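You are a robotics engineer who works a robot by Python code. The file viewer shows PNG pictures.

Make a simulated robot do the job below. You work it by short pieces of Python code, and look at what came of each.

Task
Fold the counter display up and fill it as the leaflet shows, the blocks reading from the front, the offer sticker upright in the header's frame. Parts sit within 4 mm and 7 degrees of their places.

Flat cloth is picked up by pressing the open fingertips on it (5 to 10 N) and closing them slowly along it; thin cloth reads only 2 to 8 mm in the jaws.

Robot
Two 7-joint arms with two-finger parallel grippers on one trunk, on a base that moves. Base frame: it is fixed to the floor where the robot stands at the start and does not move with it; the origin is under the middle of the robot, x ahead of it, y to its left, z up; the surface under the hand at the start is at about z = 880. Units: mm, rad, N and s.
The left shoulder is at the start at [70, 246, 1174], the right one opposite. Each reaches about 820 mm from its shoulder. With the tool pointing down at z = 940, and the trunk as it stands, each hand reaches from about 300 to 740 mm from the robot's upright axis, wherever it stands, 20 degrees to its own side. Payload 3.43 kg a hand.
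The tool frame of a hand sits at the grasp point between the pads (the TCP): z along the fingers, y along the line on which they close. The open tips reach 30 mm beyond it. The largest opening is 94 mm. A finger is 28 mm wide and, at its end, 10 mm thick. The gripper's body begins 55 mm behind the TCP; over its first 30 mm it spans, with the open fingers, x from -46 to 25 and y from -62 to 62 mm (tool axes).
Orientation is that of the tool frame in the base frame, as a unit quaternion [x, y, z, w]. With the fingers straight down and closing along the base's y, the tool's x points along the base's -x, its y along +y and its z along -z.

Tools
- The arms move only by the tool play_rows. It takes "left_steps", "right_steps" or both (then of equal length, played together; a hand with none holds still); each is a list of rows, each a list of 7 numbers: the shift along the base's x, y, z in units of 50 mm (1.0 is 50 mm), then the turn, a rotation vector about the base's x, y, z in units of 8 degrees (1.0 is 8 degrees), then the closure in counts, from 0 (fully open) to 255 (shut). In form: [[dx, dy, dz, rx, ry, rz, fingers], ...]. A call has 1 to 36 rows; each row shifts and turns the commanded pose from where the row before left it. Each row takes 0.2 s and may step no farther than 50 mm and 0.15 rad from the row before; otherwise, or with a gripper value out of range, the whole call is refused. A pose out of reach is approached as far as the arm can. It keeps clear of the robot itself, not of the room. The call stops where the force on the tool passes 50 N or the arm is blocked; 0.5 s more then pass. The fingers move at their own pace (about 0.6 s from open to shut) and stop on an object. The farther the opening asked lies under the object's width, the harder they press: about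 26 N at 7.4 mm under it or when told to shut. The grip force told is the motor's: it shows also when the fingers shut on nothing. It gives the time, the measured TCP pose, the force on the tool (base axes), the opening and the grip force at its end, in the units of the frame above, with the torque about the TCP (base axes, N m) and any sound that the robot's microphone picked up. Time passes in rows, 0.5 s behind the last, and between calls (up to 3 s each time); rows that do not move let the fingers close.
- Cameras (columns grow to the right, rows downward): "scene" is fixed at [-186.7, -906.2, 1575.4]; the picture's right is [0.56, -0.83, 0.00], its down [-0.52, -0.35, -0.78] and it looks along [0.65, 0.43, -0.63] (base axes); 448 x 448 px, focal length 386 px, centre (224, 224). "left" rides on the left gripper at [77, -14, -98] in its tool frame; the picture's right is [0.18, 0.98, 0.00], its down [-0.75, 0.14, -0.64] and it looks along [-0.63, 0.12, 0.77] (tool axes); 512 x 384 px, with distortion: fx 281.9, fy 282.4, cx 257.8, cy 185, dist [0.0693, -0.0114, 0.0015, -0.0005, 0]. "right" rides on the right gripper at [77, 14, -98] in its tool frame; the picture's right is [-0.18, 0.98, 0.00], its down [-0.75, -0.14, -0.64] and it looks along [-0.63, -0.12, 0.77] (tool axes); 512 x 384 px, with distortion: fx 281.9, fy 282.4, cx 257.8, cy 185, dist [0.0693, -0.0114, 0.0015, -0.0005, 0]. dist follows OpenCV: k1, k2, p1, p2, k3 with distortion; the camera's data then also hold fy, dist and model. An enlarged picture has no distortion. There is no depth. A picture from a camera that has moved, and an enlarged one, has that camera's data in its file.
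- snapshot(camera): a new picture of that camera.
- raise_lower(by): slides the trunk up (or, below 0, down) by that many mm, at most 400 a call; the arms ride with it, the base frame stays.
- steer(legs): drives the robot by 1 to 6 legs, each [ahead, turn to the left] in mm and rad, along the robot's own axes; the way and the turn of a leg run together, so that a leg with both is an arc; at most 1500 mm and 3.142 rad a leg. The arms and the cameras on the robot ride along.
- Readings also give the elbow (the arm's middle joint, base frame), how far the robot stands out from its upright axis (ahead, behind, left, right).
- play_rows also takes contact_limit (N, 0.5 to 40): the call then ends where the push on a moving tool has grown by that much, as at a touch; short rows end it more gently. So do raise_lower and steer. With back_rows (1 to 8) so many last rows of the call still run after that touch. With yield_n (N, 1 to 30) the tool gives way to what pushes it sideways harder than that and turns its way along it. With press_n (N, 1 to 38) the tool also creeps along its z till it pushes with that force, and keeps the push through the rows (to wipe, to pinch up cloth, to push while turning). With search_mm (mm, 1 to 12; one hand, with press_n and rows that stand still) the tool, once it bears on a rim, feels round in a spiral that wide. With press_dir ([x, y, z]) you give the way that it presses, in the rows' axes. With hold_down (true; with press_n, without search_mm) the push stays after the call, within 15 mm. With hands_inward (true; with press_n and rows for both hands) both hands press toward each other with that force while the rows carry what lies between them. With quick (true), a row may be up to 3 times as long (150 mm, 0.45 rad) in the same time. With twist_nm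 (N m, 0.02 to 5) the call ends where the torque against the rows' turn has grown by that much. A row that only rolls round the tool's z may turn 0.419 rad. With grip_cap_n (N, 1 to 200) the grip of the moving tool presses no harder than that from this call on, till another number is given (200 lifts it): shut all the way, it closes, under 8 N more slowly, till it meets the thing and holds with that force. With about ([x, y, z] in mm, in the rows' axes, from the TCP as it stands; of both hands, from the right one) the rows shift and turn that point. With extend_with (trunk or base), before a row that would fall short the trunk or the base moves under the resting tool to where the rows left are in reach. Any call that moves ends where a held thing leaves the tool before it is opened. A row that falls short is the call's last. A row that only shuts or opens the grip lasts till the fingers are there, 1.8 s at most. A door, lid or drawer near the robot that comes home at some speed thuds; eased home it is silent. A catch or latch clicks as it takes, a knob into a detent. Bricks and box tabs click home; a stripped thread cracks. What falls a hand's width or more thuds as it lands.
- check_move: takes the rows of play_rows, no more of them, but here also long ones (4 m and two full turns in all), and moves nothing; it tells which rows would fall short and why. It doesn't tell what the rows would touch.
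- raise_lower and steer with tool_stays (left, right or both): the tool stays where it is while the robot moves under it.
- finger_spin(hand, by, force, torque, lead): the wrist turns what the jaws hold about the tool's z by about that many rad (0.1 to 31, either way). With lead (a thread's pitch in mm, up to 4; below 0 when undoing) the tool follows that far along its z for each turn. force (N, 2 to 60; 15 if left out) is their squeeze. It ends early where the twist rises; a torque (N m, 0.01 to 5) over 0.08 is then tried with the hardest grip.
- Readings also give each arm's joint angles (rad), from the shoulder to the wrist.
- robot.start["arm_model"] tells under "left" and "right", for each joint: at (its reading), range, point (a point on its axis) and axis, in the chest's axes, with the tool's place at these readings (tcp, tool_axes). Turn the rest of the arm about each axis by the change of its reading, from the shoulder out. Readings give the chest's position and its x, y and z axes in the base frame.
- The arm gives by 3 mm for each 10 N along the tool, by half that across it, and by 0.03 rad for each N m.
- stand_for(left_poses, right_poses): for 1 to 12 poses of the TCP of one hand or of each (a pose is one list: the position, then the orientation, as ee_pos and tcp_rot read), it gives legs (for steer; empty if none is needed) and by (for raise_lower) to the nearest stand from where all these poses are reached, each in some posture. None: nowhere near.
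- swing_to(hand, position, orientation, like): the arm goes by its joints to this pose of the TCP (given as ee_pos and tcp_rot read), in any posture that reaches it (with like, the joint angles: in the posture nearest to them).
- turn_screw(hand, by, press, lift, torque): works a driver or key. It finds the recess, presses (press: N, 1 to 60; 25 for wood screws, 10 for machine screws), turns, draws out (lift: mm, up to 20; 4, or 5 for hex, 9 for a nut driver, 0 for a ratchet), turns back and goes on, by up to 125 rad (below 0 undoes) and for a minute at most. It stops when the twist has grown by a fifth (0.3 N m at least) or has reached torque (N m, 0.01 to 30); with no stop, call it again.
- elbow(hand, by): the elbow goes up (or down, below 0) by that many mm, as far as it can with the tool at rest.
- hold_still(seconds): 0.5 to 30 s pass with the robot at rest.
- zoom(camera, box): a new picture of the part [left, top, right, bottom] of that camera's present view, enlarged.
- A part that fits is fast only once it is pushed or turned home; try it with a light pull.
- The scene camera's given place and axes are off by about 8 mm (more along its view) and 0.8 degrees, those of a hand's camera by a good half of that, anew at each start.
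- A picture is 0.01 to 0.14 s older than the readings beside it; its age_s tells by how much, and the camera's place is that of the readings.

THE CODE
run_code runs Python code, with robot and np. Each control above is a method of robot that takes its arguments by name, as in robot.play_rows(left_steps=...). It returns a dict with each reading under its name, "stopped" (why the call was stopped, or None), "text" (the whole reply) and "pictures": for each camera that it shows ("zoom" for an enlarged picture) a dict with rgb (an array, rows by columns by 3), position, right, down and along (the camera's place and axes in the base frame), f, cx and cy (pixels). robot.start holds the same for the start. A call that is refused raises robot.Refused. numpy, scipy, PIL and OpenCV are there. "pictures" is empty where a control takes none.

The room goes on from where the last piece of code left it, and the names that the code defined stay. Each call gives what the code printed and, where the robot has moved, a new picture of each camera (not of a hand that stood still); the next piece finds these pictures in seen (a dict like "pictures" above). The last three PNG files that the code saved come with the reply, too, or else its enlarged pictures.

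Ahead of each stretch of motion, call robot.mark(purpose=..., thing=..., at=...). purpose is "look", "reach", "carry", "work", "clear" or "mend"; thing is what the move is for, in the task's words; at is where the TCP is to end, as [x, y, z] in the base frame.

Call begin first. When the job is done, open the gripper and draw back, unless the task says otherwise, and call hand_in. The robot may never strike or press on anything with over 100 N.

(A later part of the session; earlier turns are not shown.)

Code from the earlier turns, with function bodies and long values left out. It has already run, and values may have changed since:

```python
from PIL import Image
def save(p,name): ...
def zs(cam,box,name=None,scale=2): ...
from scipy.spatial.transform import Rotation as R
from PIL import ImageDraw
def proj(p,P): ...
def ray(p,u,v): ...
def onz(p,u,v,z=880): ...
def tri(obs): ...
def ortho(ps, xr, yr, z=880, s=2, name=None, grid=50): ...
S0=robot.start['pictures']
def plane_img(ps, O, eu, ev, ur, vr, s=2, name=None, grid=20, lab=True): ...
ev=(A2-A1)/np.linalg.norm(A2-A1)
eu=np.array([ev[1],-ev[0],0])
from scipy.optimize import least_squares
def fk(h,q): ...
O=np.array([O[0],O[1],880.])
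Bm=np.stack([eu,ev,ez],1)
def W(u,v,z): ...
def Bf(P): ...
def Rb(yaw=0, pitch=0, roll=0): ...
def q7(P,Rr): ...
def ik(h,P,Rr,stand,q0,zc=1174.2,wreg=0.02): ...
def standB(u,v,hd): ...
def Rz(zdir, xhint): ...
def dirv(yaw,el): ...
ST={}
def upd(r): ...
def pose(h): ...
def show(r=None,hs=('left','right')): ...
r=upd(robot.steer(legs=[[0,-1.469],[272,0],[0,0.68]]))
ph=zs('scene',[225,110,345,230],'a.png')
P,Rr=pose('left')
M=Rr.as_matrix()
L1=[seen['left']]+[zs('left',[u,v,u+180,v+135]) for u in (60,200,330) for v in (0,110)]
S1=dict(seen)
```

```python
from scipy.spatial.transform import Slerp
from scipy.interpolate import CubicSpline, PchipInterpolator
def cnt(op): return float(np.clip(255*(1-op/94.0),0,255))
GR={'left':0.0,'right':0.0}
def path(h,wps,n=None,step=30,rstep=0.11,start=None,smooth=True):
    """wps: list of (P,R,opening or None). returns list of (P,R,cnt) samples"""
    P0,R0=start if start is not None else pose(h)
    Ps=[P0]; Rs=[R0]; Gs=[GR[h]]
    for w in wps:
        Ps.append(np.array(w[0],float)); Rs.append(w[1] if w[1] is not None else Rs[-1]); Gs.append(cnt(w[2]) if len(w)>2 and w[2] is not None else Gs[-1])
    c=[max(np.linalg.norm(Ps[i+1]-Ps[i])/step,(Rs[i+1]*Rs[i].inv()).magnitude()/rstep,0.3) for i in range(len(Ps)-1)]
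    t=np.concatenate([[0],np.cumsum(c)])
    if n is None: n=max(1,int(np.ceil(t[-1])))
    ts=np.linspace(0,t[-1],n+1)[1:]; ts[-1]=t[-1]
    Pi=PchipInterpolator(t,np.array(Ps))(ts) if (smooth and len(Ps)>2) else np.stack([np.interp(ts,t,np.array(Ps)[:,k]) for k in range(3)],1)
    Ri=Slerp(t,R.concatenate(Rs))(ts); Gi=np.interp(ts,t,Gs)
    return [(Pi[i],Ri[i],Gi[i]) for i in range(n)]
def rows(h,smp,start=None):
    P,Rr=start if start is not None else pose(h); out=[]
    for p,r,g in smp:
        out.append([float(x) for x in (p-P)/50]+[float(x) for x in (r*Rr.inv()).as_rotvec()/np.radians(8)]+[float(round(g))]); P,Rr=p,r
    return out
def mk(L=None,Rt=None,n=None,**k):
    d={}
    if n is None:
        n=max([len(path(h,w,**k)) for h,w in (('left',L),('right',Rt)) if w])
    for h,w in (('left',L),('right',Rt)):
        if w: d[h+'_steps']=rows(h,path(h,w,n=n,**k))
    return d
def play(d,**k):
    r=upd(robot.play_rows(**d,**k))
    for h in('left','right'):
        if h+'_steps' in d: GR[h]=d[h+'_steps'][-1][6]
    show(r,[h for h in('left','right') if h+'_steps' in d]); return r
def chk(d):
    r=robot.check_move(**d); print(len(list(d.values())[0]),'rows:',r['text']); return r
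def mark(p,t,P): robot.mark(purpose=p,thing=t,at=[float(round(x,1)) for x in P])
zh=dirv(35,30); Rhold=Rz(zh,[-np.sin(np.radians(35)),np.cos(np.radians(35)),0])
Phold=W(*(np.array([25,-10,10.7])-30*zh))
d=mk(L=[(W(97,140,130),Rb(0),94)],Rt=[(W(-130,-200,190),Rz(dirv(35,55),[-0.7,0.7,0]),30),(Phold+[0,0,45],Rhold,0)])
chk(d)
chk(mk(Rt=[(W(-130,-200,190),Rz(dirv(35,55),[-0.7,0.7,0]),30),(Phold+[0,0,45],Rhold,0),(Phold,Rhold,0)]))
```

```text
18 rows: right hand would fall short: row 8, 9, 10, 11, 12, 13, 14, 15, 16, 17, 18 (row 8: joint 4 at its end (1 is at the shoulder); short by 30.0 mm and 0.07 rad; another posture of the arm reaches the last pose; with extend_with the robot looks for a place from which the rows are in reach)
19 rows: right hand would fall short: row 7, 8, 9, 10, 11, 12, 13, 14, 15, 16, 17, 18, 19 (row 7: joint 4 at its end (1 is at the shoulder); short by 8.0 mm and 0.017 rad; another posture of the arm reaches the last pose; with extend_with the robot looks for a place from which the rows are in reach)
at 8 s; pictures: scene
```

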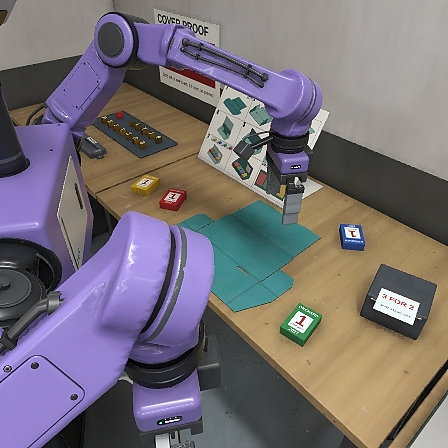

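```python
def stand(): 
    c=ST['chest position']; return (c[0],c[1],ST['robot x, y, heading'][2])
def trace(h,smp,every=2):
    q=np.array(ST[h+'_joint angles'])
    for i,(P,Rr,g) in enumerate(smp):
        q,e,m,pts=ik(h,P,Rr,stand(),q,ST['chest position'][2],wreg=0.1)
        if i%every==0 or i==len(smp)-1: print(i,np.round(Bf(P)),'err %.1f marg %.2f'%(e,m),np.round(q,2),'elb',np.round(Bf(pts[3])),'d %.0f'%np.linalg.norm(pts[5]-pts[1]))
wR=[(W(-110,-300,210),Rz(dirv(35,80),[-0.7,0.7,0]),60),(W(-25,-130,130),Rz(dirv(35,50),[-0.6,0.8,0]),10),(Phold+[0,0,40],Rhold,0)]
trace('right',path('right',wR))
d=mk(L=[(W(97,140,130),Rb(0),94)],Rt=wR); chk(d)
chk(mk(Rt=wR+[(Phold,Rhold,0)]))
```

```text
0 [-270. -368.  297.] err 0.0 marg 0.11 [ 1.31  1.81  2.46  2.21  0.03 -2.67  1.7 ] elb [-570. -349.  330.] d 335
2 [-216. -349.  270.] err 0.0 marg 0.29 [ 1.56  1.63  2.14  2.23 -0.16 -2.53  1.8 ] elb [-526. -379.  310.] d 331
4 [-168. -329.  244.] err 0.0 marg 0.29 [ 1.66  1.5   1.94  2.23 -0.39 -2.29  1.8 ] elb [-492. -394.  309.] d 332
6 [-124. -308.  219.] err 0.0 marg 0.30 [ 1.67  1.39  1.83  2.21 -0.58 -2.09  1.82] elb [-460. -404.  310.] d 335
8 [ -88. -280.  195.] err 0.0 marg 0.29 [ 1.64  1.33  1.77  2.22 -0.76 -1.82  1.78] elb [-442. -409.  307.] d 333
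10 [ -61. -233.  173.] err 0.0 marg 0.22 [ 1.59  1.29  1.73  2.29 -0.95 -1.52  1.79] elb [-429. -411.  301.] d 314
12 [ -40. -176.  151.] err 0.0 marg 0.13 [ 1.52  1.22  1.68  2.38 -1.21 -1.24  1.89] elb [-408. -413.  291.] d 290
14 [ -22. -123.  126.] err 0.0 marg 0.08 [ 1.42  1.12  1.63  2.43 -1.56 -1.01  2.06] elb [-381. -412.  272.] d 276
16 [ -7. -74.  97.] err 0.0 marg 0.08 [ 1.22  1.    1.62  2.43 -2.01 -0.84  2.24] elb [-356. -405.  233.] d 276
18 [  4. -25.  66.] err 0.0 marg 0.14 [ 0.84  0.85  1.75  2.37 -2.44 -0.78  2.32] elb [-349. -375.  156.] d 292
19 rows: every row is in reach
21 rows: every row is in reach
at 8 s; pictures: scene
```

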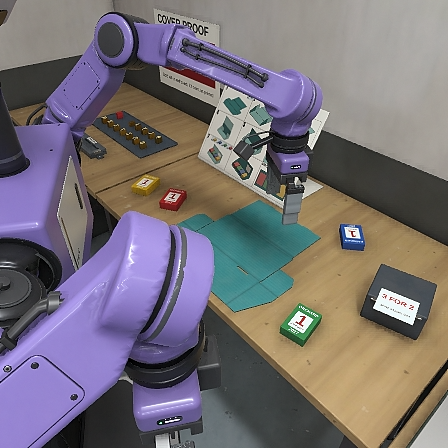

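```python
wR[-1]=(Phold+[0,0,22],Rhold,0)
mark('reach','display floor (hold down) and left side flap',W(97,140,110))
r=play(mk(L=[(W(97,140,110),Rb(0),94)],Rt=wR))
print(r['text'])
```

```text
t 12.3 stopped: None | []
left uvz [ 97.9 142.9 110.9] z [ 0.006  0.001 -1.   ] x [-1.    0.01 -0.01] F [ 0.4  0.8 -0.1] T [-0.02  0.03 -0.02] op 93.9 g 0.1 q [ 2.9   0.2   0.14  2.37 -0.25 -0.69  1.13]
right uvz [  4.  -23.6  48.2] z [ 0.71   0.498 -0.499] x [-0.57  0.82 -0.  ] F [ 0.   0.2 -0.3] T [-0.03  0.01  0.  ] op 0.0 g 20.3 q [ 0.61  0.82  1.92  2.35 -2.41 -0.8   2.15]
time_s: 12.3
left_ee_pos: [445.3, -368.2, 990.9]
left_tcp_rot: [0.133, 0.991, 0.0, 0.003]
left_wrist_force: [0.6, 0.7, -0.1]
left_wrist_torque: [-0.01, 0.03, -0.02]
left_opening: 93.9
left_gripper_force: 0.1
left_joint angles: [2.901, 0.202, 0.136, 2.368, -0.246, -0.689, 1.131]
left_elbow: [358.6, -177.4, 1443.3]
right_ee_pos: [311.6, -504.7, 928.2]
right_tcp_rot: [0.496, 0.709, 0.41, 0.287]
right_wrist_force: [0.1, 0.2, -0.3]
right_wrist_torque: [-0.03, 0.02, 0.0]
right_opening: 0.0
right_gripper_force: 20.3
right_joint angles: [0.609, 0.822, 1.915, 2.346, -2.414, -0.796, 2.149]
right_elbow: [-134.0, -728.4, 1001.8]
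left joints allow a turn about the tool's z of: [5.061, -2.443]
right joints allow a turn about the tool's z of: [1.396, -5.934]
trunk travel left (down, up): [-754.0, 86.0]
robot x, y, heading: [30.7, -276.2, -0.78]
stands out: [421.0, 272.0, 359.0, 511.0]
chest position: [28.9, -273.7, 1174.2]
chest axes: [[0.713, -0.7012, -0.0001], [0.7012, 0.713, 0.0003], [-0.0001, -0.0002, 1.0]]
at 12 s; pictures: scene, right, left
```

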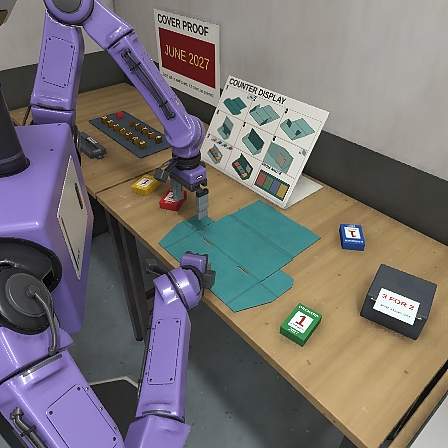

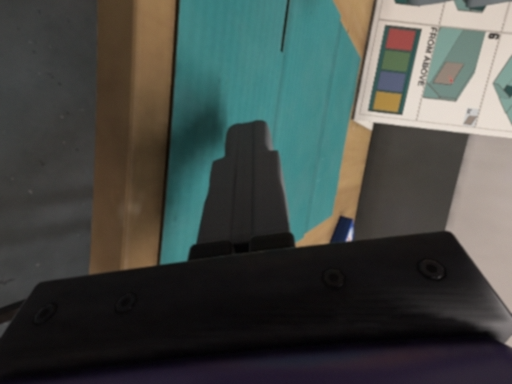

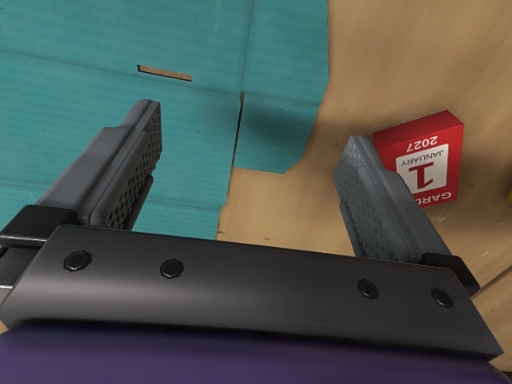

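```python
S2=dict(seen); S2pose={h:pose(h) for h in('left','right')}
def overlay(p,lines,name,scale=2,pts=None,col=(255,0,0)):
    im=Image.fromarray(np.asarray(p['rgb']).astype(np.uint8)); im=im.resize((im.width*scale,im.height*scale),Image.BICUBIC); d=ImageDraw.Draw(im)
    for L in lines:
        L=np.array(L,float); Q=np.concatenate([np.linspace(L[i],L[i+1],12) for i in range(len(L)-1)])
        Q=Q[((Q-p['position'])@p['along'])>20]
        if len(Q)>1:
            uv=proj(p,Q)*scale; d.line([tuple(x) for x in uv],fill=col,width=1)
    if pts is not None:
        for x in proj(p,np.array(pts))*scale: d.ellipse([x[0]-3,x[1]-3,x[0]+3,x[1]+3],outline=(255,255,0))
    im.save(name)
def padlines(h,op=None,ps=None):
    P,Rr=ps if ps else pose(h); o=(ST[h+'_opening'] if op is None else op)/2
    return [[P+Rr.apply([x,s*o,z]) for x,z in((14,-20),(14,30),(-14,30),(-14,-20))] for s in(1,-1)]
pa=zs('left',[110,80,210,180]); pb=zs('left',[300,120,400,220])
overlay(pa,padlines('left'),'a.png'); overlay(pb,padlines('left'),'b.png')
L2=[seen['left']]+[zs('left',[u,v,u+180,v+135]) for u in (110,240) for v in (0,100)]
plane_img(L2,W(0,0,2),eu,ev,(30,280),(0,340),s=3,name='c.png')
```

```text
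at 12 s; pictures: a.png, b.png, c.png
```

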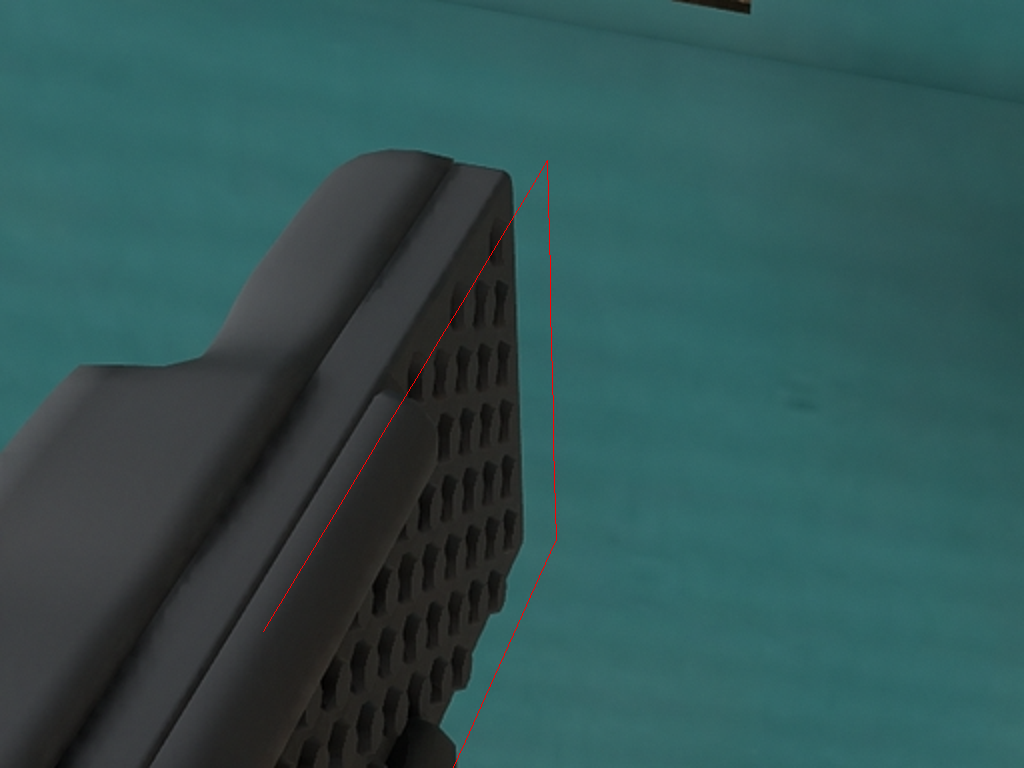

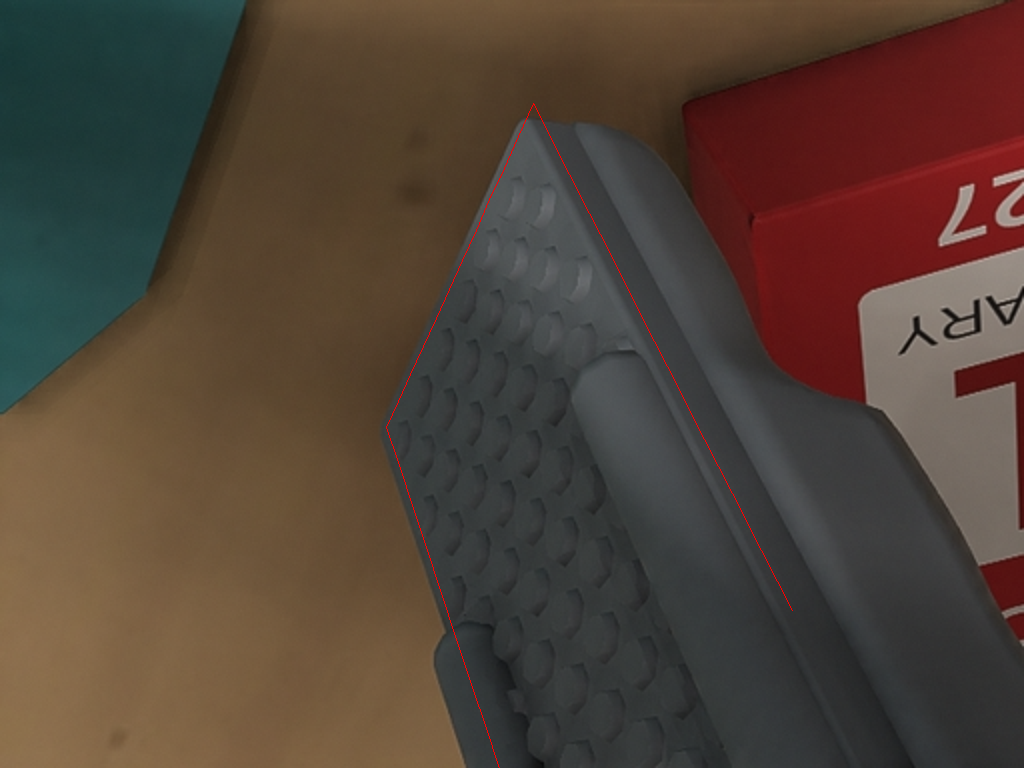

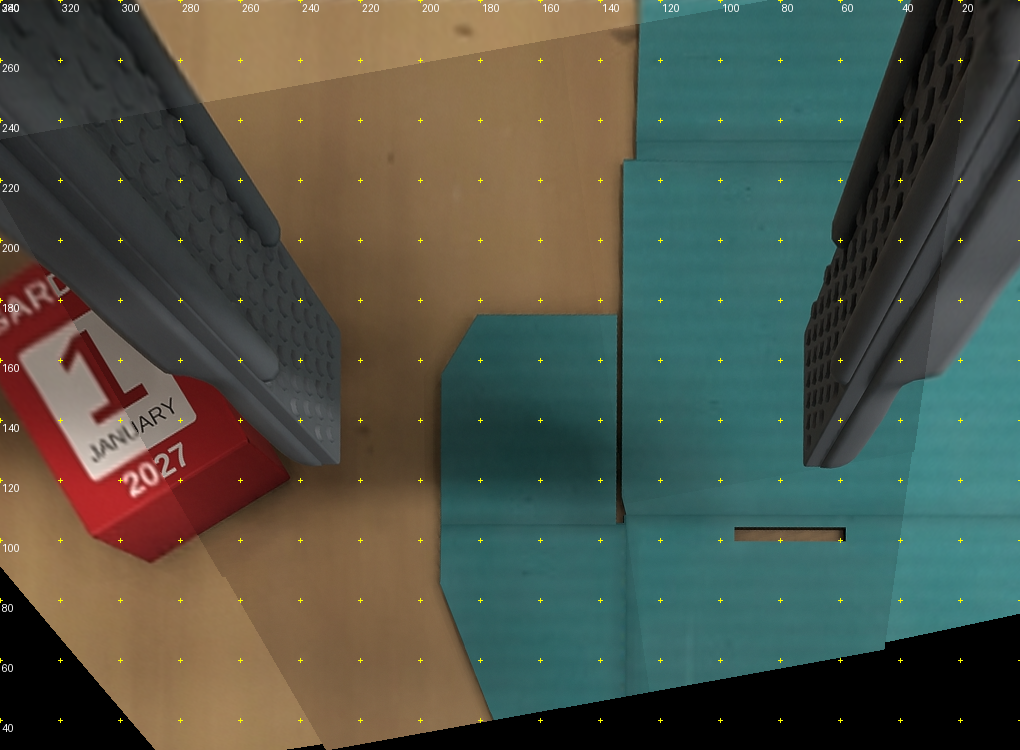

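```python
pc=zs('right',[195,95,295,170]); overlay(pc,padlines('right'),'a.png')
R2=[seen['right']]+[zs('right',[u,v,u+160,v+120]) for u in (140,250) for v in (0,110)]
plane_img(R2,W(0,0,2),eu,ev,(-40,380),(-210,210),s=2.5,name='b.png')
ps2=zs('scene',[160,160,235,235]); overlay(ps2,padlines('left'),'c.png')
```

```text
at 12 s; pictures: a.png, b.png, c.png
```

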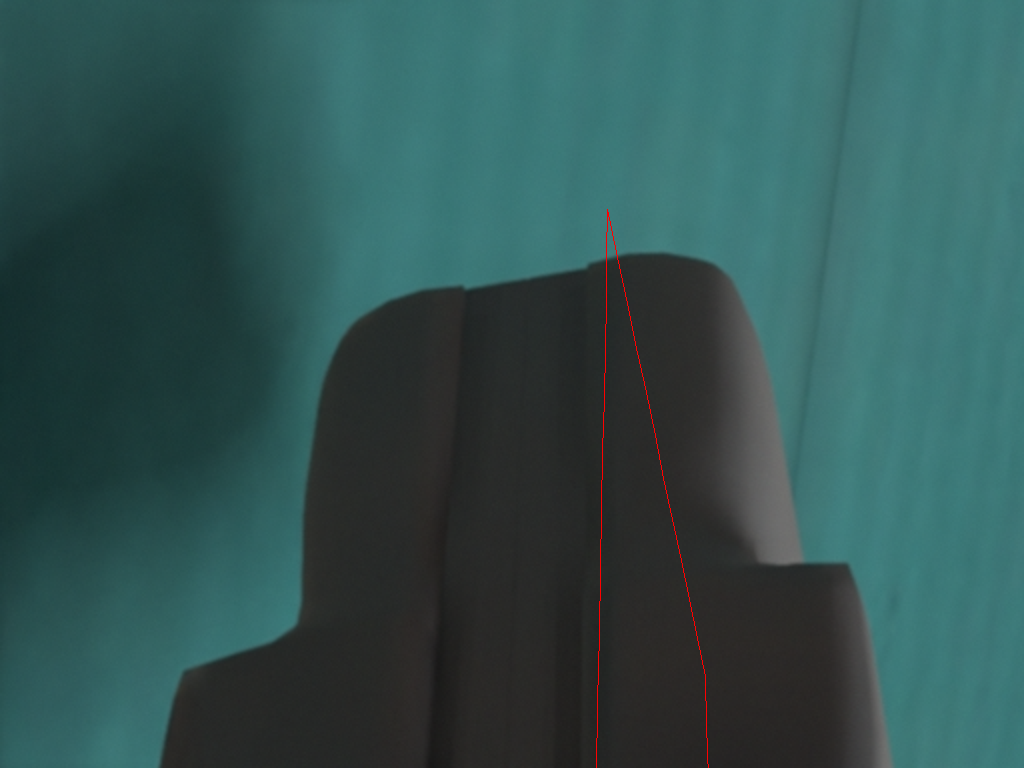

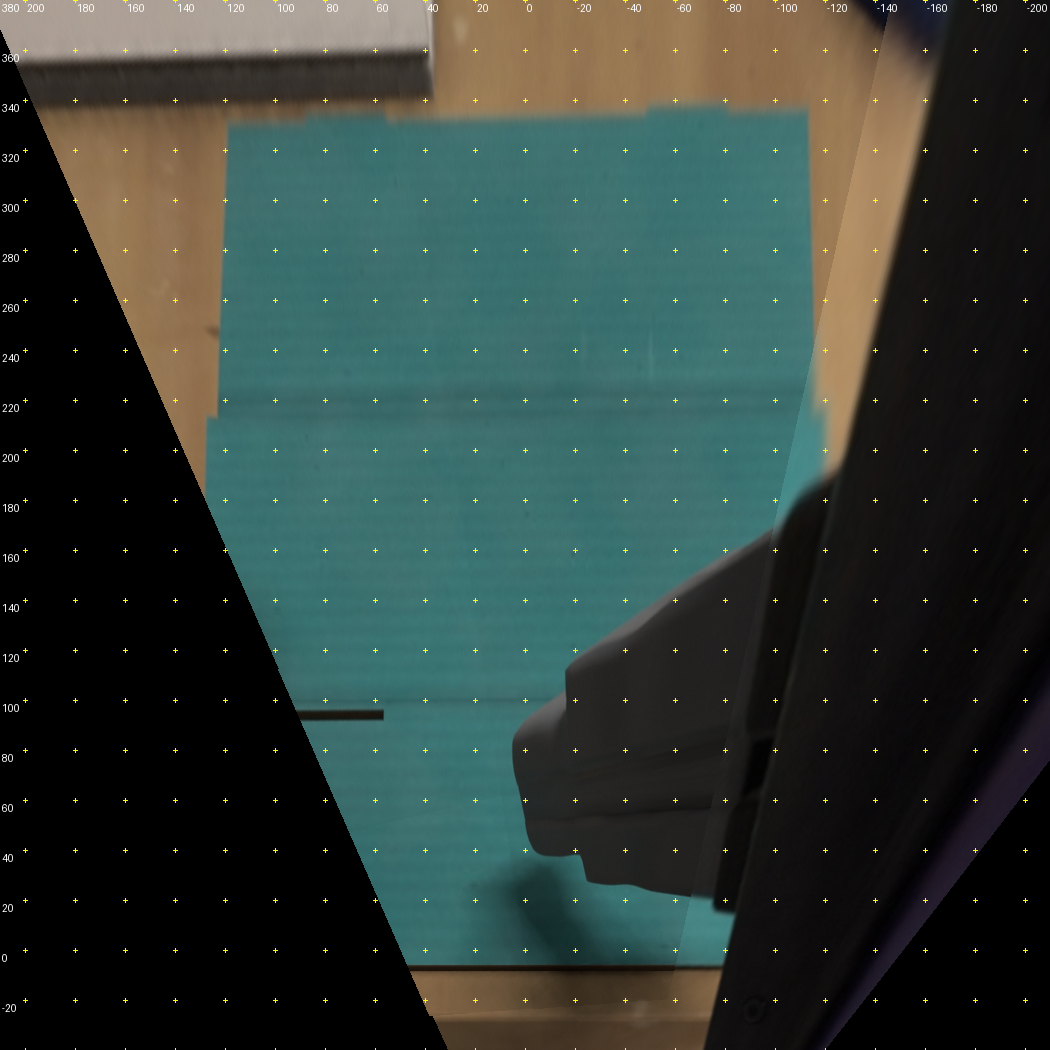

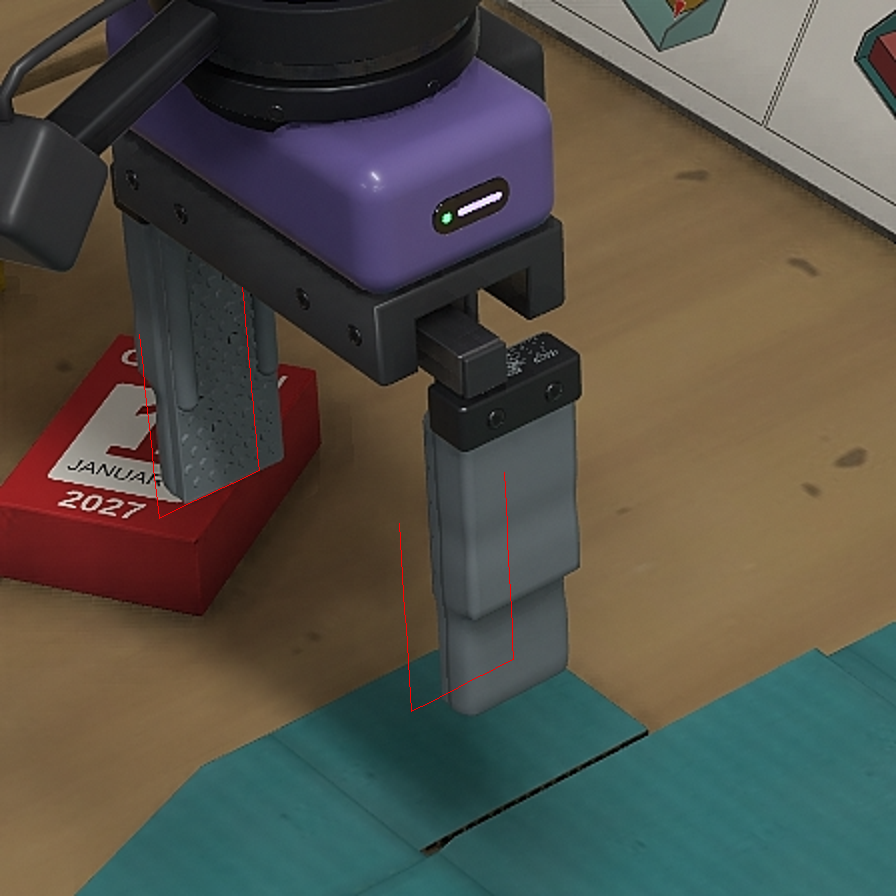

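```python
def camR(p): return np.stack([p['right'],p['down'],p['along']],1)
def corr(p,c):
    q=dict(p); M=camR(p); M2=M@R.from_rotvec(c[3:]).as_matrix()
    q['position']=p['position']+M@c[:3]; q['right'],q['down'],q['along']=M2.T; return q
obs=[] # (cam, pic, normalized xy, feature or 3D point, sigma px-equivalent rad)
def nrm(p,P):
    d=(np.asarray(P)-p['position'])@camR(p); return d[:2]/d[2]
def addo(cam,p,feats,off=np.zeros(3)):
    for k,(u,v) in feats.items(): obs.append((cam,p,nrm(p,W(u,v,2)+off),k))
addo('right',S0['right'],{('ei',1):(176.4,128.8),('ct',1):(176.4,175.6),('cs',1):(154.8,187.6),('wc',1):(86,187.6),('bk',1):(228.8,126.8),('hd',1):(352.8,119.6),('hd',-1):(354.8,-121.2),('wc',-1):(86,-188.8),('fr',1):(0.4,153.6),('fr',-1):(0.4,-153.6),('so',1):(105.2,89.2),('si',1):(105.2,52.4),('si',-1):(105.2,-52),('so',-1):(105.2,-89.2)})
addo('left',S1['left'],{('ei',-1):(173,-122),('ct',-1):(172.5,-168.5),('cs',-1):(153,-180.5),('bk',-1):(224.5,-120.5),('hd',-1):(346.5,-113.5),('hd',1):(346.5,122)})
addo('left',S2['left'],{('ei',1):(175.3,134.3),('ct',1):(175,181),('cs',1):(155.3,193),('wc',1):(85.3,193.3),('bk',1):(226.7,132),('so',1):(104.3,95),('si',1):(104.3,58)})
addo('right',S2['right'],{('hd',1):(330,118.4),('hd',-1):(336,-113.2),('bk',1):(213.2,127.2),('si',1):(96,56.4)})
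sc={('ei',1):(208,510),('ct',1):(91,509),('cs',1):(62,559),('wc',1):(59,733),('fr',1):(141,946),('fr',-1):(906,951),('wc',-1):(992,738),('cs',-1):(994,566),('ct',-1):(963,514),('ei',-1):(845,513),('bk',-1):(844,384),('bk',1):(214,381),('hd',1):(235,76),('hd',-1):(829,79),('so',1):(304,687),('si',1):(396,687),('si',-1):(654,689),('so',-1):(746,689)}
addo('scene',S0['scene'],{k:(380-b/2.5,210-a/2.5) for k,(a,b) in sc.items()},np.array([7,6,0.]))
def addp(cam,p,px,P): obs.append((cam,p,np.array([(px[0]-p['cx'])/p['f'],(px[1]-p['cy'])/p['f']]),np.array(P)))
P,Rr=S2pose['left']
addp('left',pa,(511/2,168/2),P+Rr.apply([14,-47.7,30])); addp('left',pa,(523/2,545/2),P+Rr.apply([-14,-47.7,30]))
addp('left',pb,(526/2,114/2),P+Rr.apply([14,47.7,30])); addp('left',pb,(381/2,432/2),P+Rr.apply([-14,47.7,30]))
addp('scene',ps2,(184/2,503/2),P+Rr.apply([14,47.7,30])); addp('scene',ps2,(284/2,457/2),P+Rr.apply([-14,47.7,30]))
P,Rr=S2pose['right']; addp('right',pc,(526/2,278/2),P+Rr.apply([14,0,30]))
names=['ei','ct','cs','wc','bk','hd','fr','so','si']; F0=np.array([[176,129],[176,176],[155,188],[86,188],[228,126],[353,120],[0,153],[105,89],[105,52]],float)
cams=['left','right','scene']
def unpack(x): return {c:x[6*i:6*i+6] for i,c in enumerate(cams)},x[18:22],x[22:40].reshape(9,2)
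def res(x):
    C,b,F=unpack(x); out=[]
    for cam,p,xy,k in obs:
        if isinstance(k,tuple):
            u,v=F[names.index(k[0])]; v=v*k[1]; c,s=np.cos(b[3]),np.sin(b[3]); X=W(b[0]+c*u-s*v,b[1]+s*u+c*v,b[2])
        else: X=k
        sg=0.0006 if cam=='scene' else 0.0015
        out+=list((nrm(corr(p,C[cam]),X)-xy)/sg)
    for c in cams:
        k=2 if c=='scene' else 1
        out+=list(C[c][:3]/(3*k))+list(C[c][3:]/(0.006*k))
    out+=[F[6,0]*100,(b[2]-2)/5]
    return np.array(out)
x0=np.concatenate([np.zeros(18),[0,0,2,0],F0.ravel()])
s=least_squares(res,x0,loss='soft_l1'); CAL,b,F=unpack(s.x)
for c in cams: print(c,np.round(CAL[c][:3],1),np.round(np.degrees(CAL[c][3:]),2))
print(np.round(b[:3],2),np.degrees(b[3])); print(dict(zip(names,np.round(F,1).tolist())))
print(np.round(res(s.x),1)); print(np.round(np.sqrt(np.diag(np.linalg.inv(s.jac.T@s.jac)))[18:22],3))
```

```text
left [ 0.7 -0.6 -0. ] [-0.04  0.15  0.17]
right [ 2.4 -4.6  2.9] [-0.32  0.51  0.24]
scene [-5.   6.  -0.8] [ 0.2  -0.05 -0.21]
[-1.09  8.32  2.63] -0.2165874904174395
{'ei': [174.6, 127.6], 'ct': [174.4, 174.2], 'cs': [154.6, 186.2], 'wc': [84.9, 186.3], 'bk': [226.3, 125.8], 'hd': [348.9, 118.5], 'fr': [0.0, 152.1], 'so': [103.9, 88.5], 'si': [104.0, 51.9]}
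[ 0.2  0.4  0.2  0.1 -0.   1.9  1.3  0.8 -0.1 -0.2 -1.  -0.9  0.  -1.4
 -0.2  0.3  1.9  1.2 -0.2 -0.5  1.1  0.6  1.   0.7 -0.1  0.6  0.   0.5
 -0.  -0.3 -0.3  0.1 -0.5 -0.6  0.4 -0.   0.3  0.7  2.1  0.4 -0.8 -0.1
 -0.8  0.1 -0.4 -0.3 -0.5 -0.1 -0.3  0.8 -0.6 -0.3  0.1 -0.3 -0.6 -2.4
 -2.6 -2.5 -0.3 -1.2 -1.1  1.2 -0.  -0.2 -0.3  0.1 -0.6 -0.5 -0.3 -0.2
  0.2  0.2 -0.8 -1.  -0.4  0.2  0.3 -0.9  0.   0.5  0.8  0.9 -0.4 -0.1
  0.  -0.2  0.5 -0.2 -0.1 -0.5 -0.  -0.1 -0.5 -0.1  0.7  0.5  0.2  0.6
  1.4  0.1  1.5  0.5 -0.1 -0.9 -0.2  0.6  0.4  0.6  0.3  0.4  0.3 -0.8
  0.2 -0.2 -0.  -0.1  0.4  0.5  0.8 -1.5  1.  -0.9  1.5  0.7 -0.8  1.
 -0.1  0.3 -0.1 -0.3  0.   0.1]
[0.629 0.366 0.567 0.002]
at 12 s; pictures: none, as the robot has not moved
```

```python
O_old=O.copy(); Bm_old=Bm.copy()
O=W(b[0],b[1],0.6); Bm=Bm@R.from_euler('z',b[3]).as_matrix(); eu,ev=Bm[:,0].copy(),Bm[:,1].copy()
def cz(cam,box,name=None,scale=2): return corr(zs(cam,box,name,scale),CAL[cam])
def cs(cam): return corr(robot.snapshot(camera=cam)['pictures'][cam],CAL[cam])
Rhold=Rz(zh,[-np.sin(np.radians(35)),np.cos(np.radians(35)),0])
Phold=W(*(np.array([26,-14,10.7])-30*zh))
def tcp_for(pt,Rr,off): return W(*pt)-Rr.apply(off)   # TCP so that tool point off lies at blank point pt
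RL=Rb(0,0,-2)
PL=tcp_for((96,191,6),RL,[0,47,30])
mark('reach','display floor (hold down) and left side flap',PL)
r=play(mk(L=[(PL,RL,94)],Rt=[(Phold+[0,0,3],Rhold,0)],n=6))
mark('work','hold the display floor down',Phold)
r=play({'right_steps':[[0,0,0,0,0,0,255]]*5},press_n=16,press_dir=[0,0,-1],hold_down=True)
print(r['text'][:300]); show()
print(Bf(pose('right')[0]+pose('right')[1].apply([0,0,30])))
```

```text
t 14.1 stopped: None | []
left uvz [ 94.8 143.7  38.4] z [-0.003 -0.035 -0.999] x [-1. -0.  0.] F [-0.3 -0.5 -0.1] T [ 0.03 -0.    0.01] op 93.9 g 0.1 q [ 2.67  0.16  0.07  2.38 -0.38 -0.36  1.05]
right uvz [  3.3 -30.8  28.5] z [ 0.71   0.495 -0.5  ] x [-0.57  0.82  0.  ] F [ 0.4  0.2 -0.4] T [ 0.01 -0.01  0.01] op 0.0 g 19.6 q [ 0.56  0.81  1.9   2.32 -2.49 -0.76  2.15]
t 15.3 stopped: None | ['left_mean force: [-0.04, 0.29, -0.09]', 'right_mean force: [0.26, -1.26, 10.07]']
right uvz [  3.4 -30.9  23.1] z [ 0.72   0.498 -0.483] x [-0.57  0.82 -0.01] F [ 1.2 -1.3 16.7] T [ 0.2  -0.34 -0.05] op 0.0 g 19.9 q [ 0.54  0.81  1.9   2.3  -2.53 -0.72  2.13]
time_s: 15.3
left_ee_pos: [444.2, -358.4, 918.1]
left_tcp_rot: [0.132, 0.991, -0.017, -0.003]
left_wrist_force: [-0.9, 0.2, 0.0]
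left_mean force: [-0.04, 0.29, -0.09]
left_wrist_torque: [0.0, -0.03, -0.03]
left_opening: 93.9
left_gripper_force: 0.1
left_joint angles: [2.667, 0.155, 0.073, 2.379, -0.
left uvz [ 94.8 144.1  37.5] z [-0.001 -0.034 -0.999] x [-1. -0.  0.] F [-0.9 -0.   0. ] T [ 0.01 -0.03 -0.03] op 93.9 g 0.1 q [ 2.67  0.16  0.07  2.38 -0.38 -0.36  1.05]
right uvz [  3.4 -30.9  23.1] z [ 0.72   0.498 -0.483] x [-0.57  0.82 -0.01] F [ 1.2 -1.3 16.7] T [ 0.2  -0.34 -0.05] op 0.0 g 19.9 q [ 0.54  0.81  1.9   2.3  -2.53 -0.72  2.13]
[ 25.04087454 -15.95878838   8.59796046]
at 15 s; pictures: scene, right, left
```

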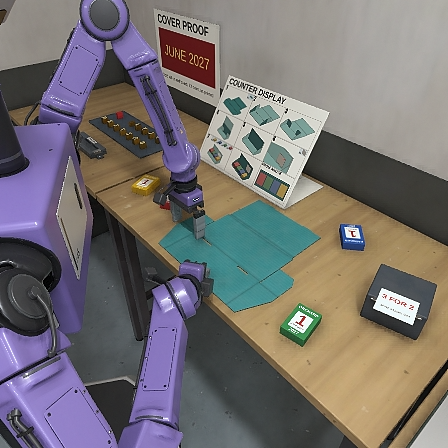

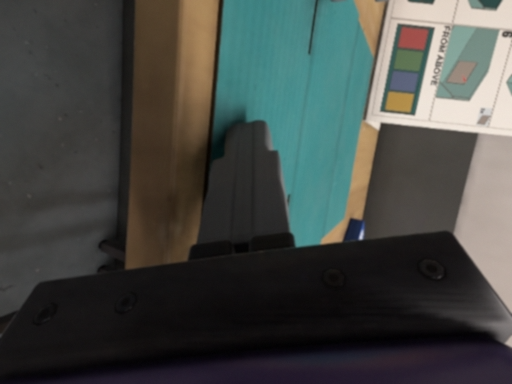

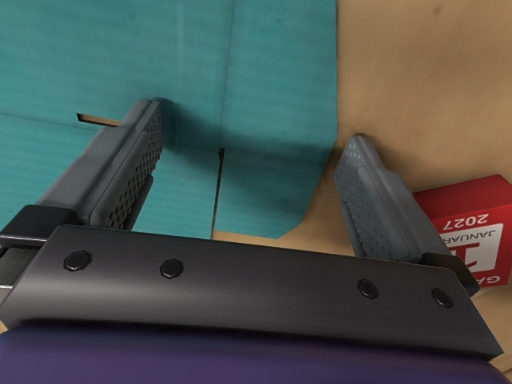

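```python
def rel(h,dv,n,g=None,rot=(0,0,0)):
    w=Bm@np.array(dv,float)/n/50; rr=Bm@np.array(rot,float)/n/8
    return [[float(x) for x in w]+[float(x) for x in rr]+[float(GR[h] if g is None else g)]]*n
def tip(h,off): P,Rr=pose(h); return np.round(Bf(P+Rr.apply(off)),2)
mark('reach','left side flap',W(95,143,31))
r=play({'left_steps':rel('left',[0,0,-4],2)+rel('left',[0,0,-6],10)},contact_limit=2.5)
print(r['text'][:200]); print(tip('left',[0,47,30]),tip('left',[0,-47,30]))
p=cz('left',[290,100,400,210],'a.png')
```

```text
t 17.7 stopped: stopped in row 9 (left hand): the force on the tool changed by as much as was asked; the commanded pose now lies on the row's line, as far along as the tool got | []
left uvz [ 94.9 142.3  31.6] z [ 0.    -0.032 -0.999] x [-1.  0. -0.] F [0.2 0.9 1.5] T [ 0.12 -0.01  0.02] op 93.9 g 0.0 q [ 2.64  0.14  0.08  2.37 -0.39 -0.34  1.05]
time_s: 17.7
left_ee_pos: [443.8, -360.2, 912.2]
left_tcp_rot: [0.133, 0.991, -0.016, -0.002]
left_wrist_force: [0.4, 0.8, 1.5]
left_wrist_torque: [0.11, -0.04, 0.02]
left_opening: 93.9
left_gripper_f
[9.4960e+01 1.8829e+02 1.0000e-01] [94.84 94.33  3.13]
at 18 s; pictures: scene, left, a.png
```

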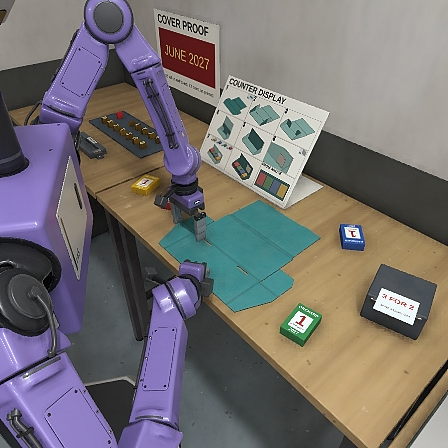

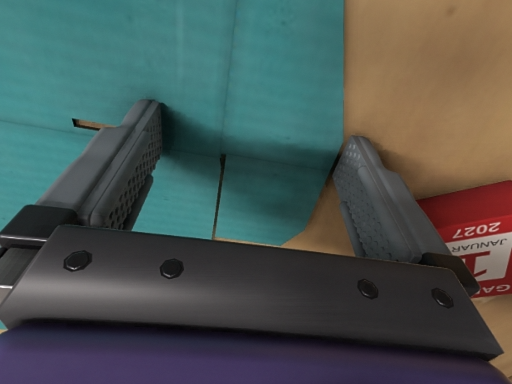

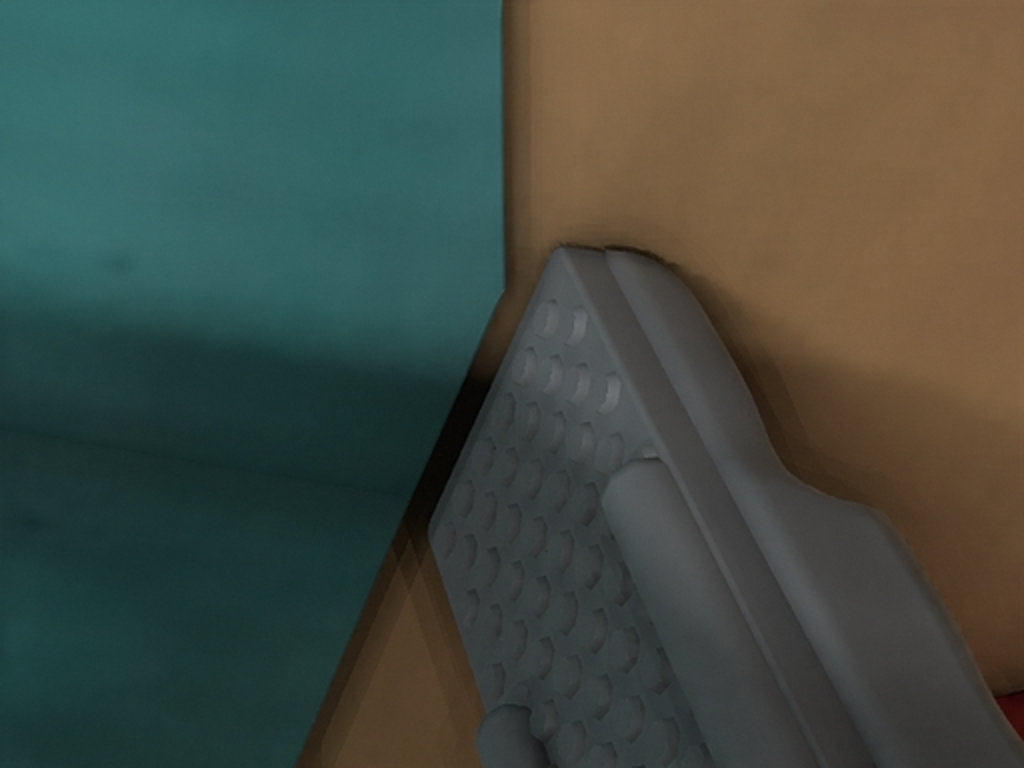

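```python
mark('work','fold the left side up',W(95,125,70))
r=play({'left_steps':rel('left',[0,-1.2,0.3],2)+rel('left',[0,-4,0],10)},contact_limit=5)
print(tip('left',[0,47,30]),tip('left',[0,-47,30])); show(hs=['right'])
p=cz('left',[290,100,400,210],'a.png')
```

```text
t 20.9 stopped: stopped in row 12 (left hand): the force on the tool changed by as much as was asked; the commanded pose now lies on the row's line, as far along as the tool got | []
left uvz [ 95.3 140.7  31.6] z [-0.001 -0.026 -1.   ] x [-1.  0.  0.] F [ 0.3  2.5 -1.3] T [ 0.03 -0.01  0.04] op 93.9 g 0.1 q [ 2.64  0.13  0.09  2.36 -0.38 -0.35  1.05]
[ 95.36 186.93   0.37] [95.24 92.96  2.85]
right uvz [  3.5 -30.8  23.2] z [ 0.72   0.498 -0.483] x [-0.57  0.82 -0.01] F [ 0.1 -1.8 15.4] T [ 0.12 -0.26 -0.06] op 0.0 g 20.5 q [ 0.54  0.81  1.9   2.3  -2.52 -0.72  2.13]
at 21 s; pictures: scene, a.png
```

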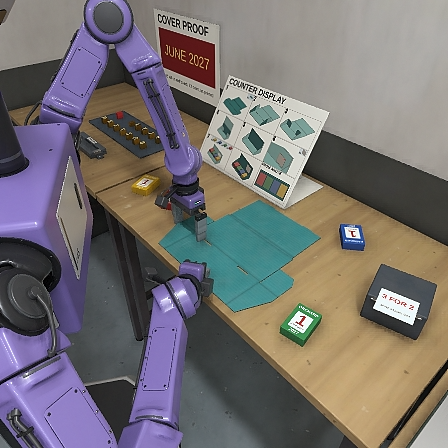

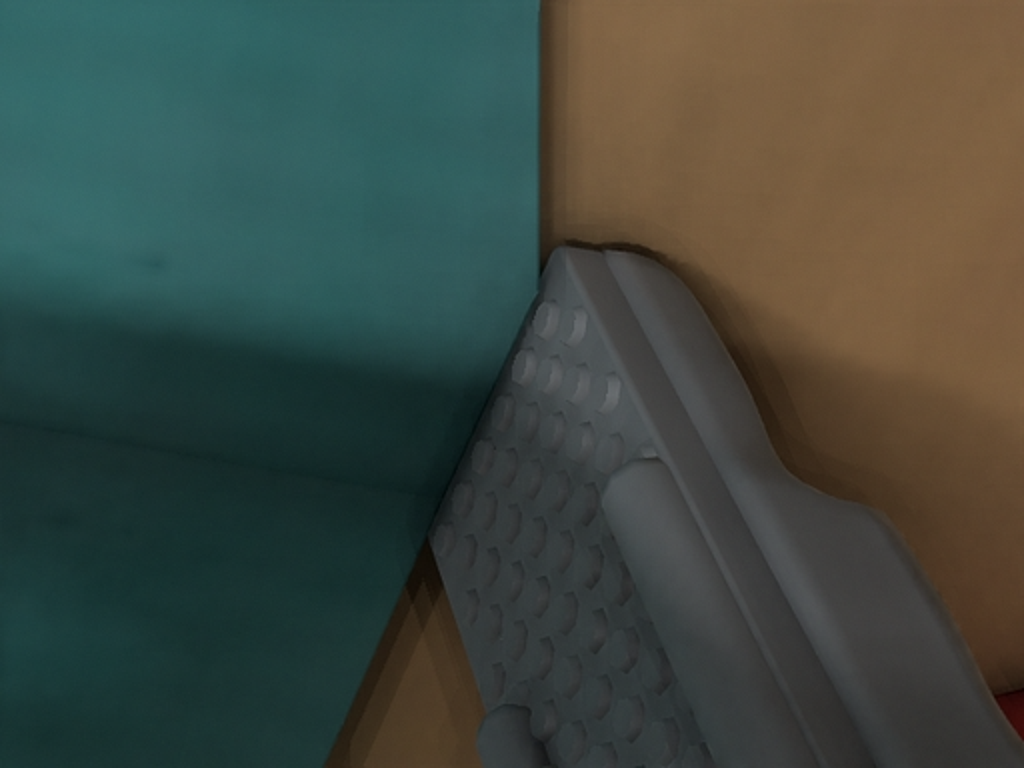

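```python
def arcrows(h,pts,g=None):
    pts=np.array(pts,float); d=np.diff(pts,axis=0)@Bm.T/50
    return [[float(x) for x in w]+[0.,0.,0.,float(GR[h] if g is None else g)] for w in d]
th=np.radians(np.concatenate([[0,0,1,2.5,4.5],np.arange(7,46,3)]))
pts=[(0,62.5*np.cos(t),62.5*np.sin(t)) for t in th]
r=play({'left_steps':arcrows('left',pts)},press_n=5,press_dir=[float(x) for x in -ev])
print(tip('left',[0,47,30]),tip('left',[0,-47,30])); show(hs=['right'])
p=cz('scene',[150,180,240,270],'a.png')
```

```text
t 24.9 stopped: None | []
left uvz [ 95.3 109.   74.7] z [-0.006 -0.033 -0.999] x [-1.    0.    0.01] F [ 0.2  0.8 -0.7] T [ 0.02 -0.   -0.02] op 93.9 g 0.1 q [ 2.74  0.15  0.18  2.32 -0.26 -0.54  1.11]
[ 95.31 155.01  43.16] [95.02 61.06 46.27]
right uvz [  3.4 -30.8  23.2] z [ 0.72   0.498 -0.483] x [-0.57  0.82 -0.01] F [ 0.8 -1.4 15.7] T [ 0.16 -0.3  -0.01] op 0.0 g 19.3 q [ 0.54  0.81  1.9   2.3  -2.52 -0.72  2.13]
at 25 s; pictures: scene, left, a.png
```

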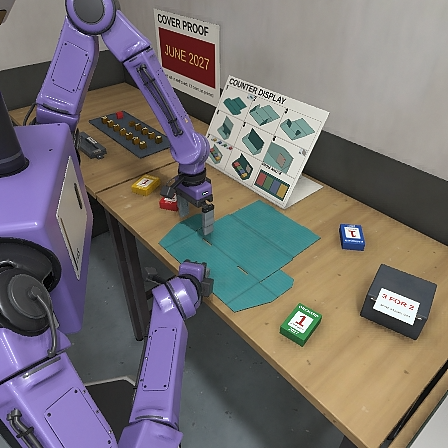

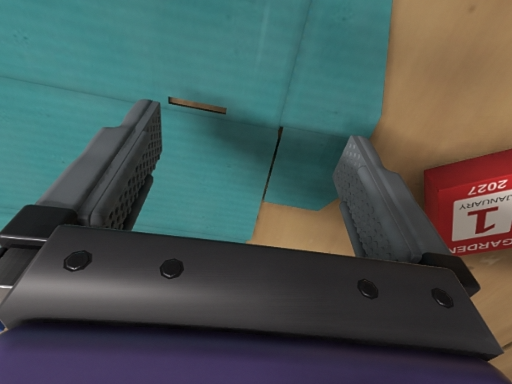

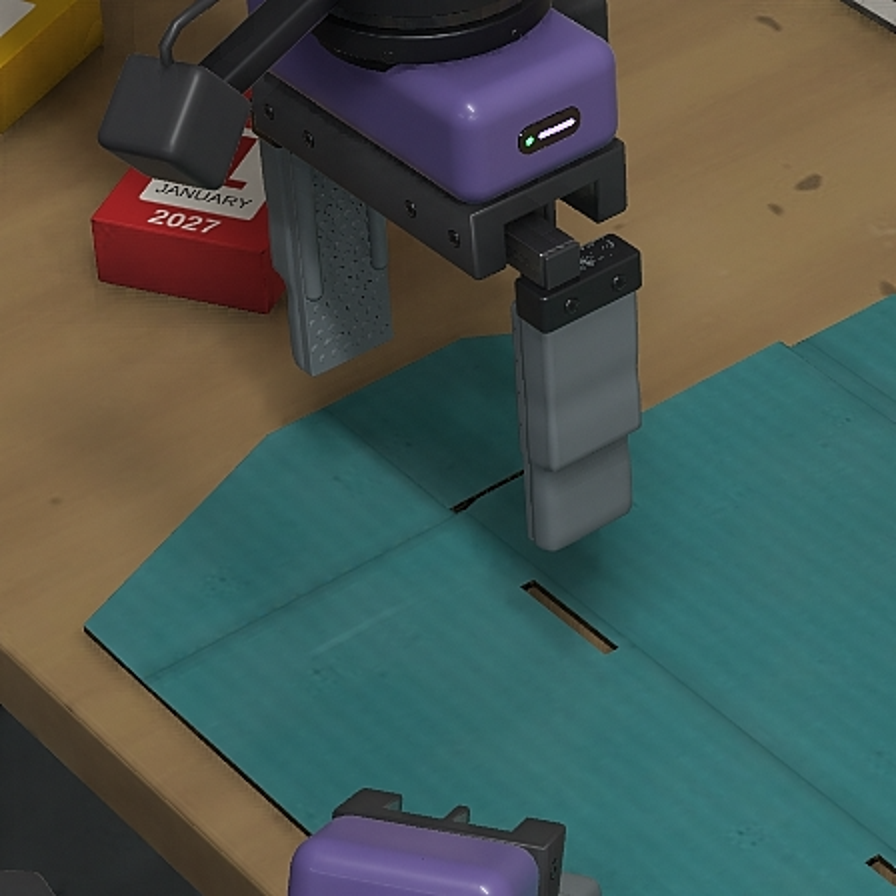

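```python
VW=124.0; UE=104.8; UB=107.8; ZT=1.8
def model(wl=0,wr=0,el=0,er=0,bk=0,s1=0,s2=0,du=0,dv=0,dyaw=0):
    out={}
    def T(pts):
        pts=np.array(pts,float); c,s=np.cos(np.radians(dyaw)),np.sin(np.radians(dyaw))
        q=np.stack([du+c*pts[:,0]-s*pts[:,1],dv+s*pts[:,0]+c*pts[:,1],pts[:,2]],1); return q@Bm.T+O
    out['floor']=T([(0,VW,ZT),(UB,VW,ZT),(UB,-VW,ZT),(0,-VW,ZT),(0,VW,ZT)])
    for sg,w,e,nm in((1,wl,el,'L'),(-1,wr,er,'R')):
        w,e=np.radians([w,e]); a=np.array([0,sg*np.cos(w),np.sin(w)]); n=np.array([0,-sg*np.sin(w),np.cos(w)]); o=np.array([0,sg*VW,ZT]); U=np.array([1.,0,0])
        out['wing'+nm]=T([o+U*u+a*h for u,h in((0,0),(0,28.1),(84.9,62.3),(UE,62.3),(UE,0))])
        de=U*np.cos(e)+n*np.sin(e)
        out['ear'+nm]=T([o+U*UE+de*u+a*h for u,h in((0,62.3),(49.8,62.3),(69.7,50.2),(69.7,3.6),(0,3.6))])
    o=np.array([UB,0,ZT]); V=np.array([0,1.,0]); ang=0
    for nm,da,L,w0,w1 in(('back',bk,118.5,125.8,125.8),('spine',s1,7,121.5,121.5),('head',s2,115.6,121.5,118.5)):
        ang+=np.radians(da); dd=np.array([np.cos(ang),0,np.sin(ang)])
        out[nm]=T([o+V*w0,o+dd*L+V*w1,o+dd*L-V*w1,o-V*w0,o+V*w0]); o=o+dd*L
    return out
pl_=cz('left',[230,20,430,220])
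overlay(p,[model(wl=a)[k] for a in(0,10,20) for k in('wingL','earL')],'a.png')
overlay(pl_,[model(wl=a)[k] for a in(0,10,20) for k in('wingL','earL')],'b.png')
```

```text
at 25 s; pictures: a.png, b.png
```

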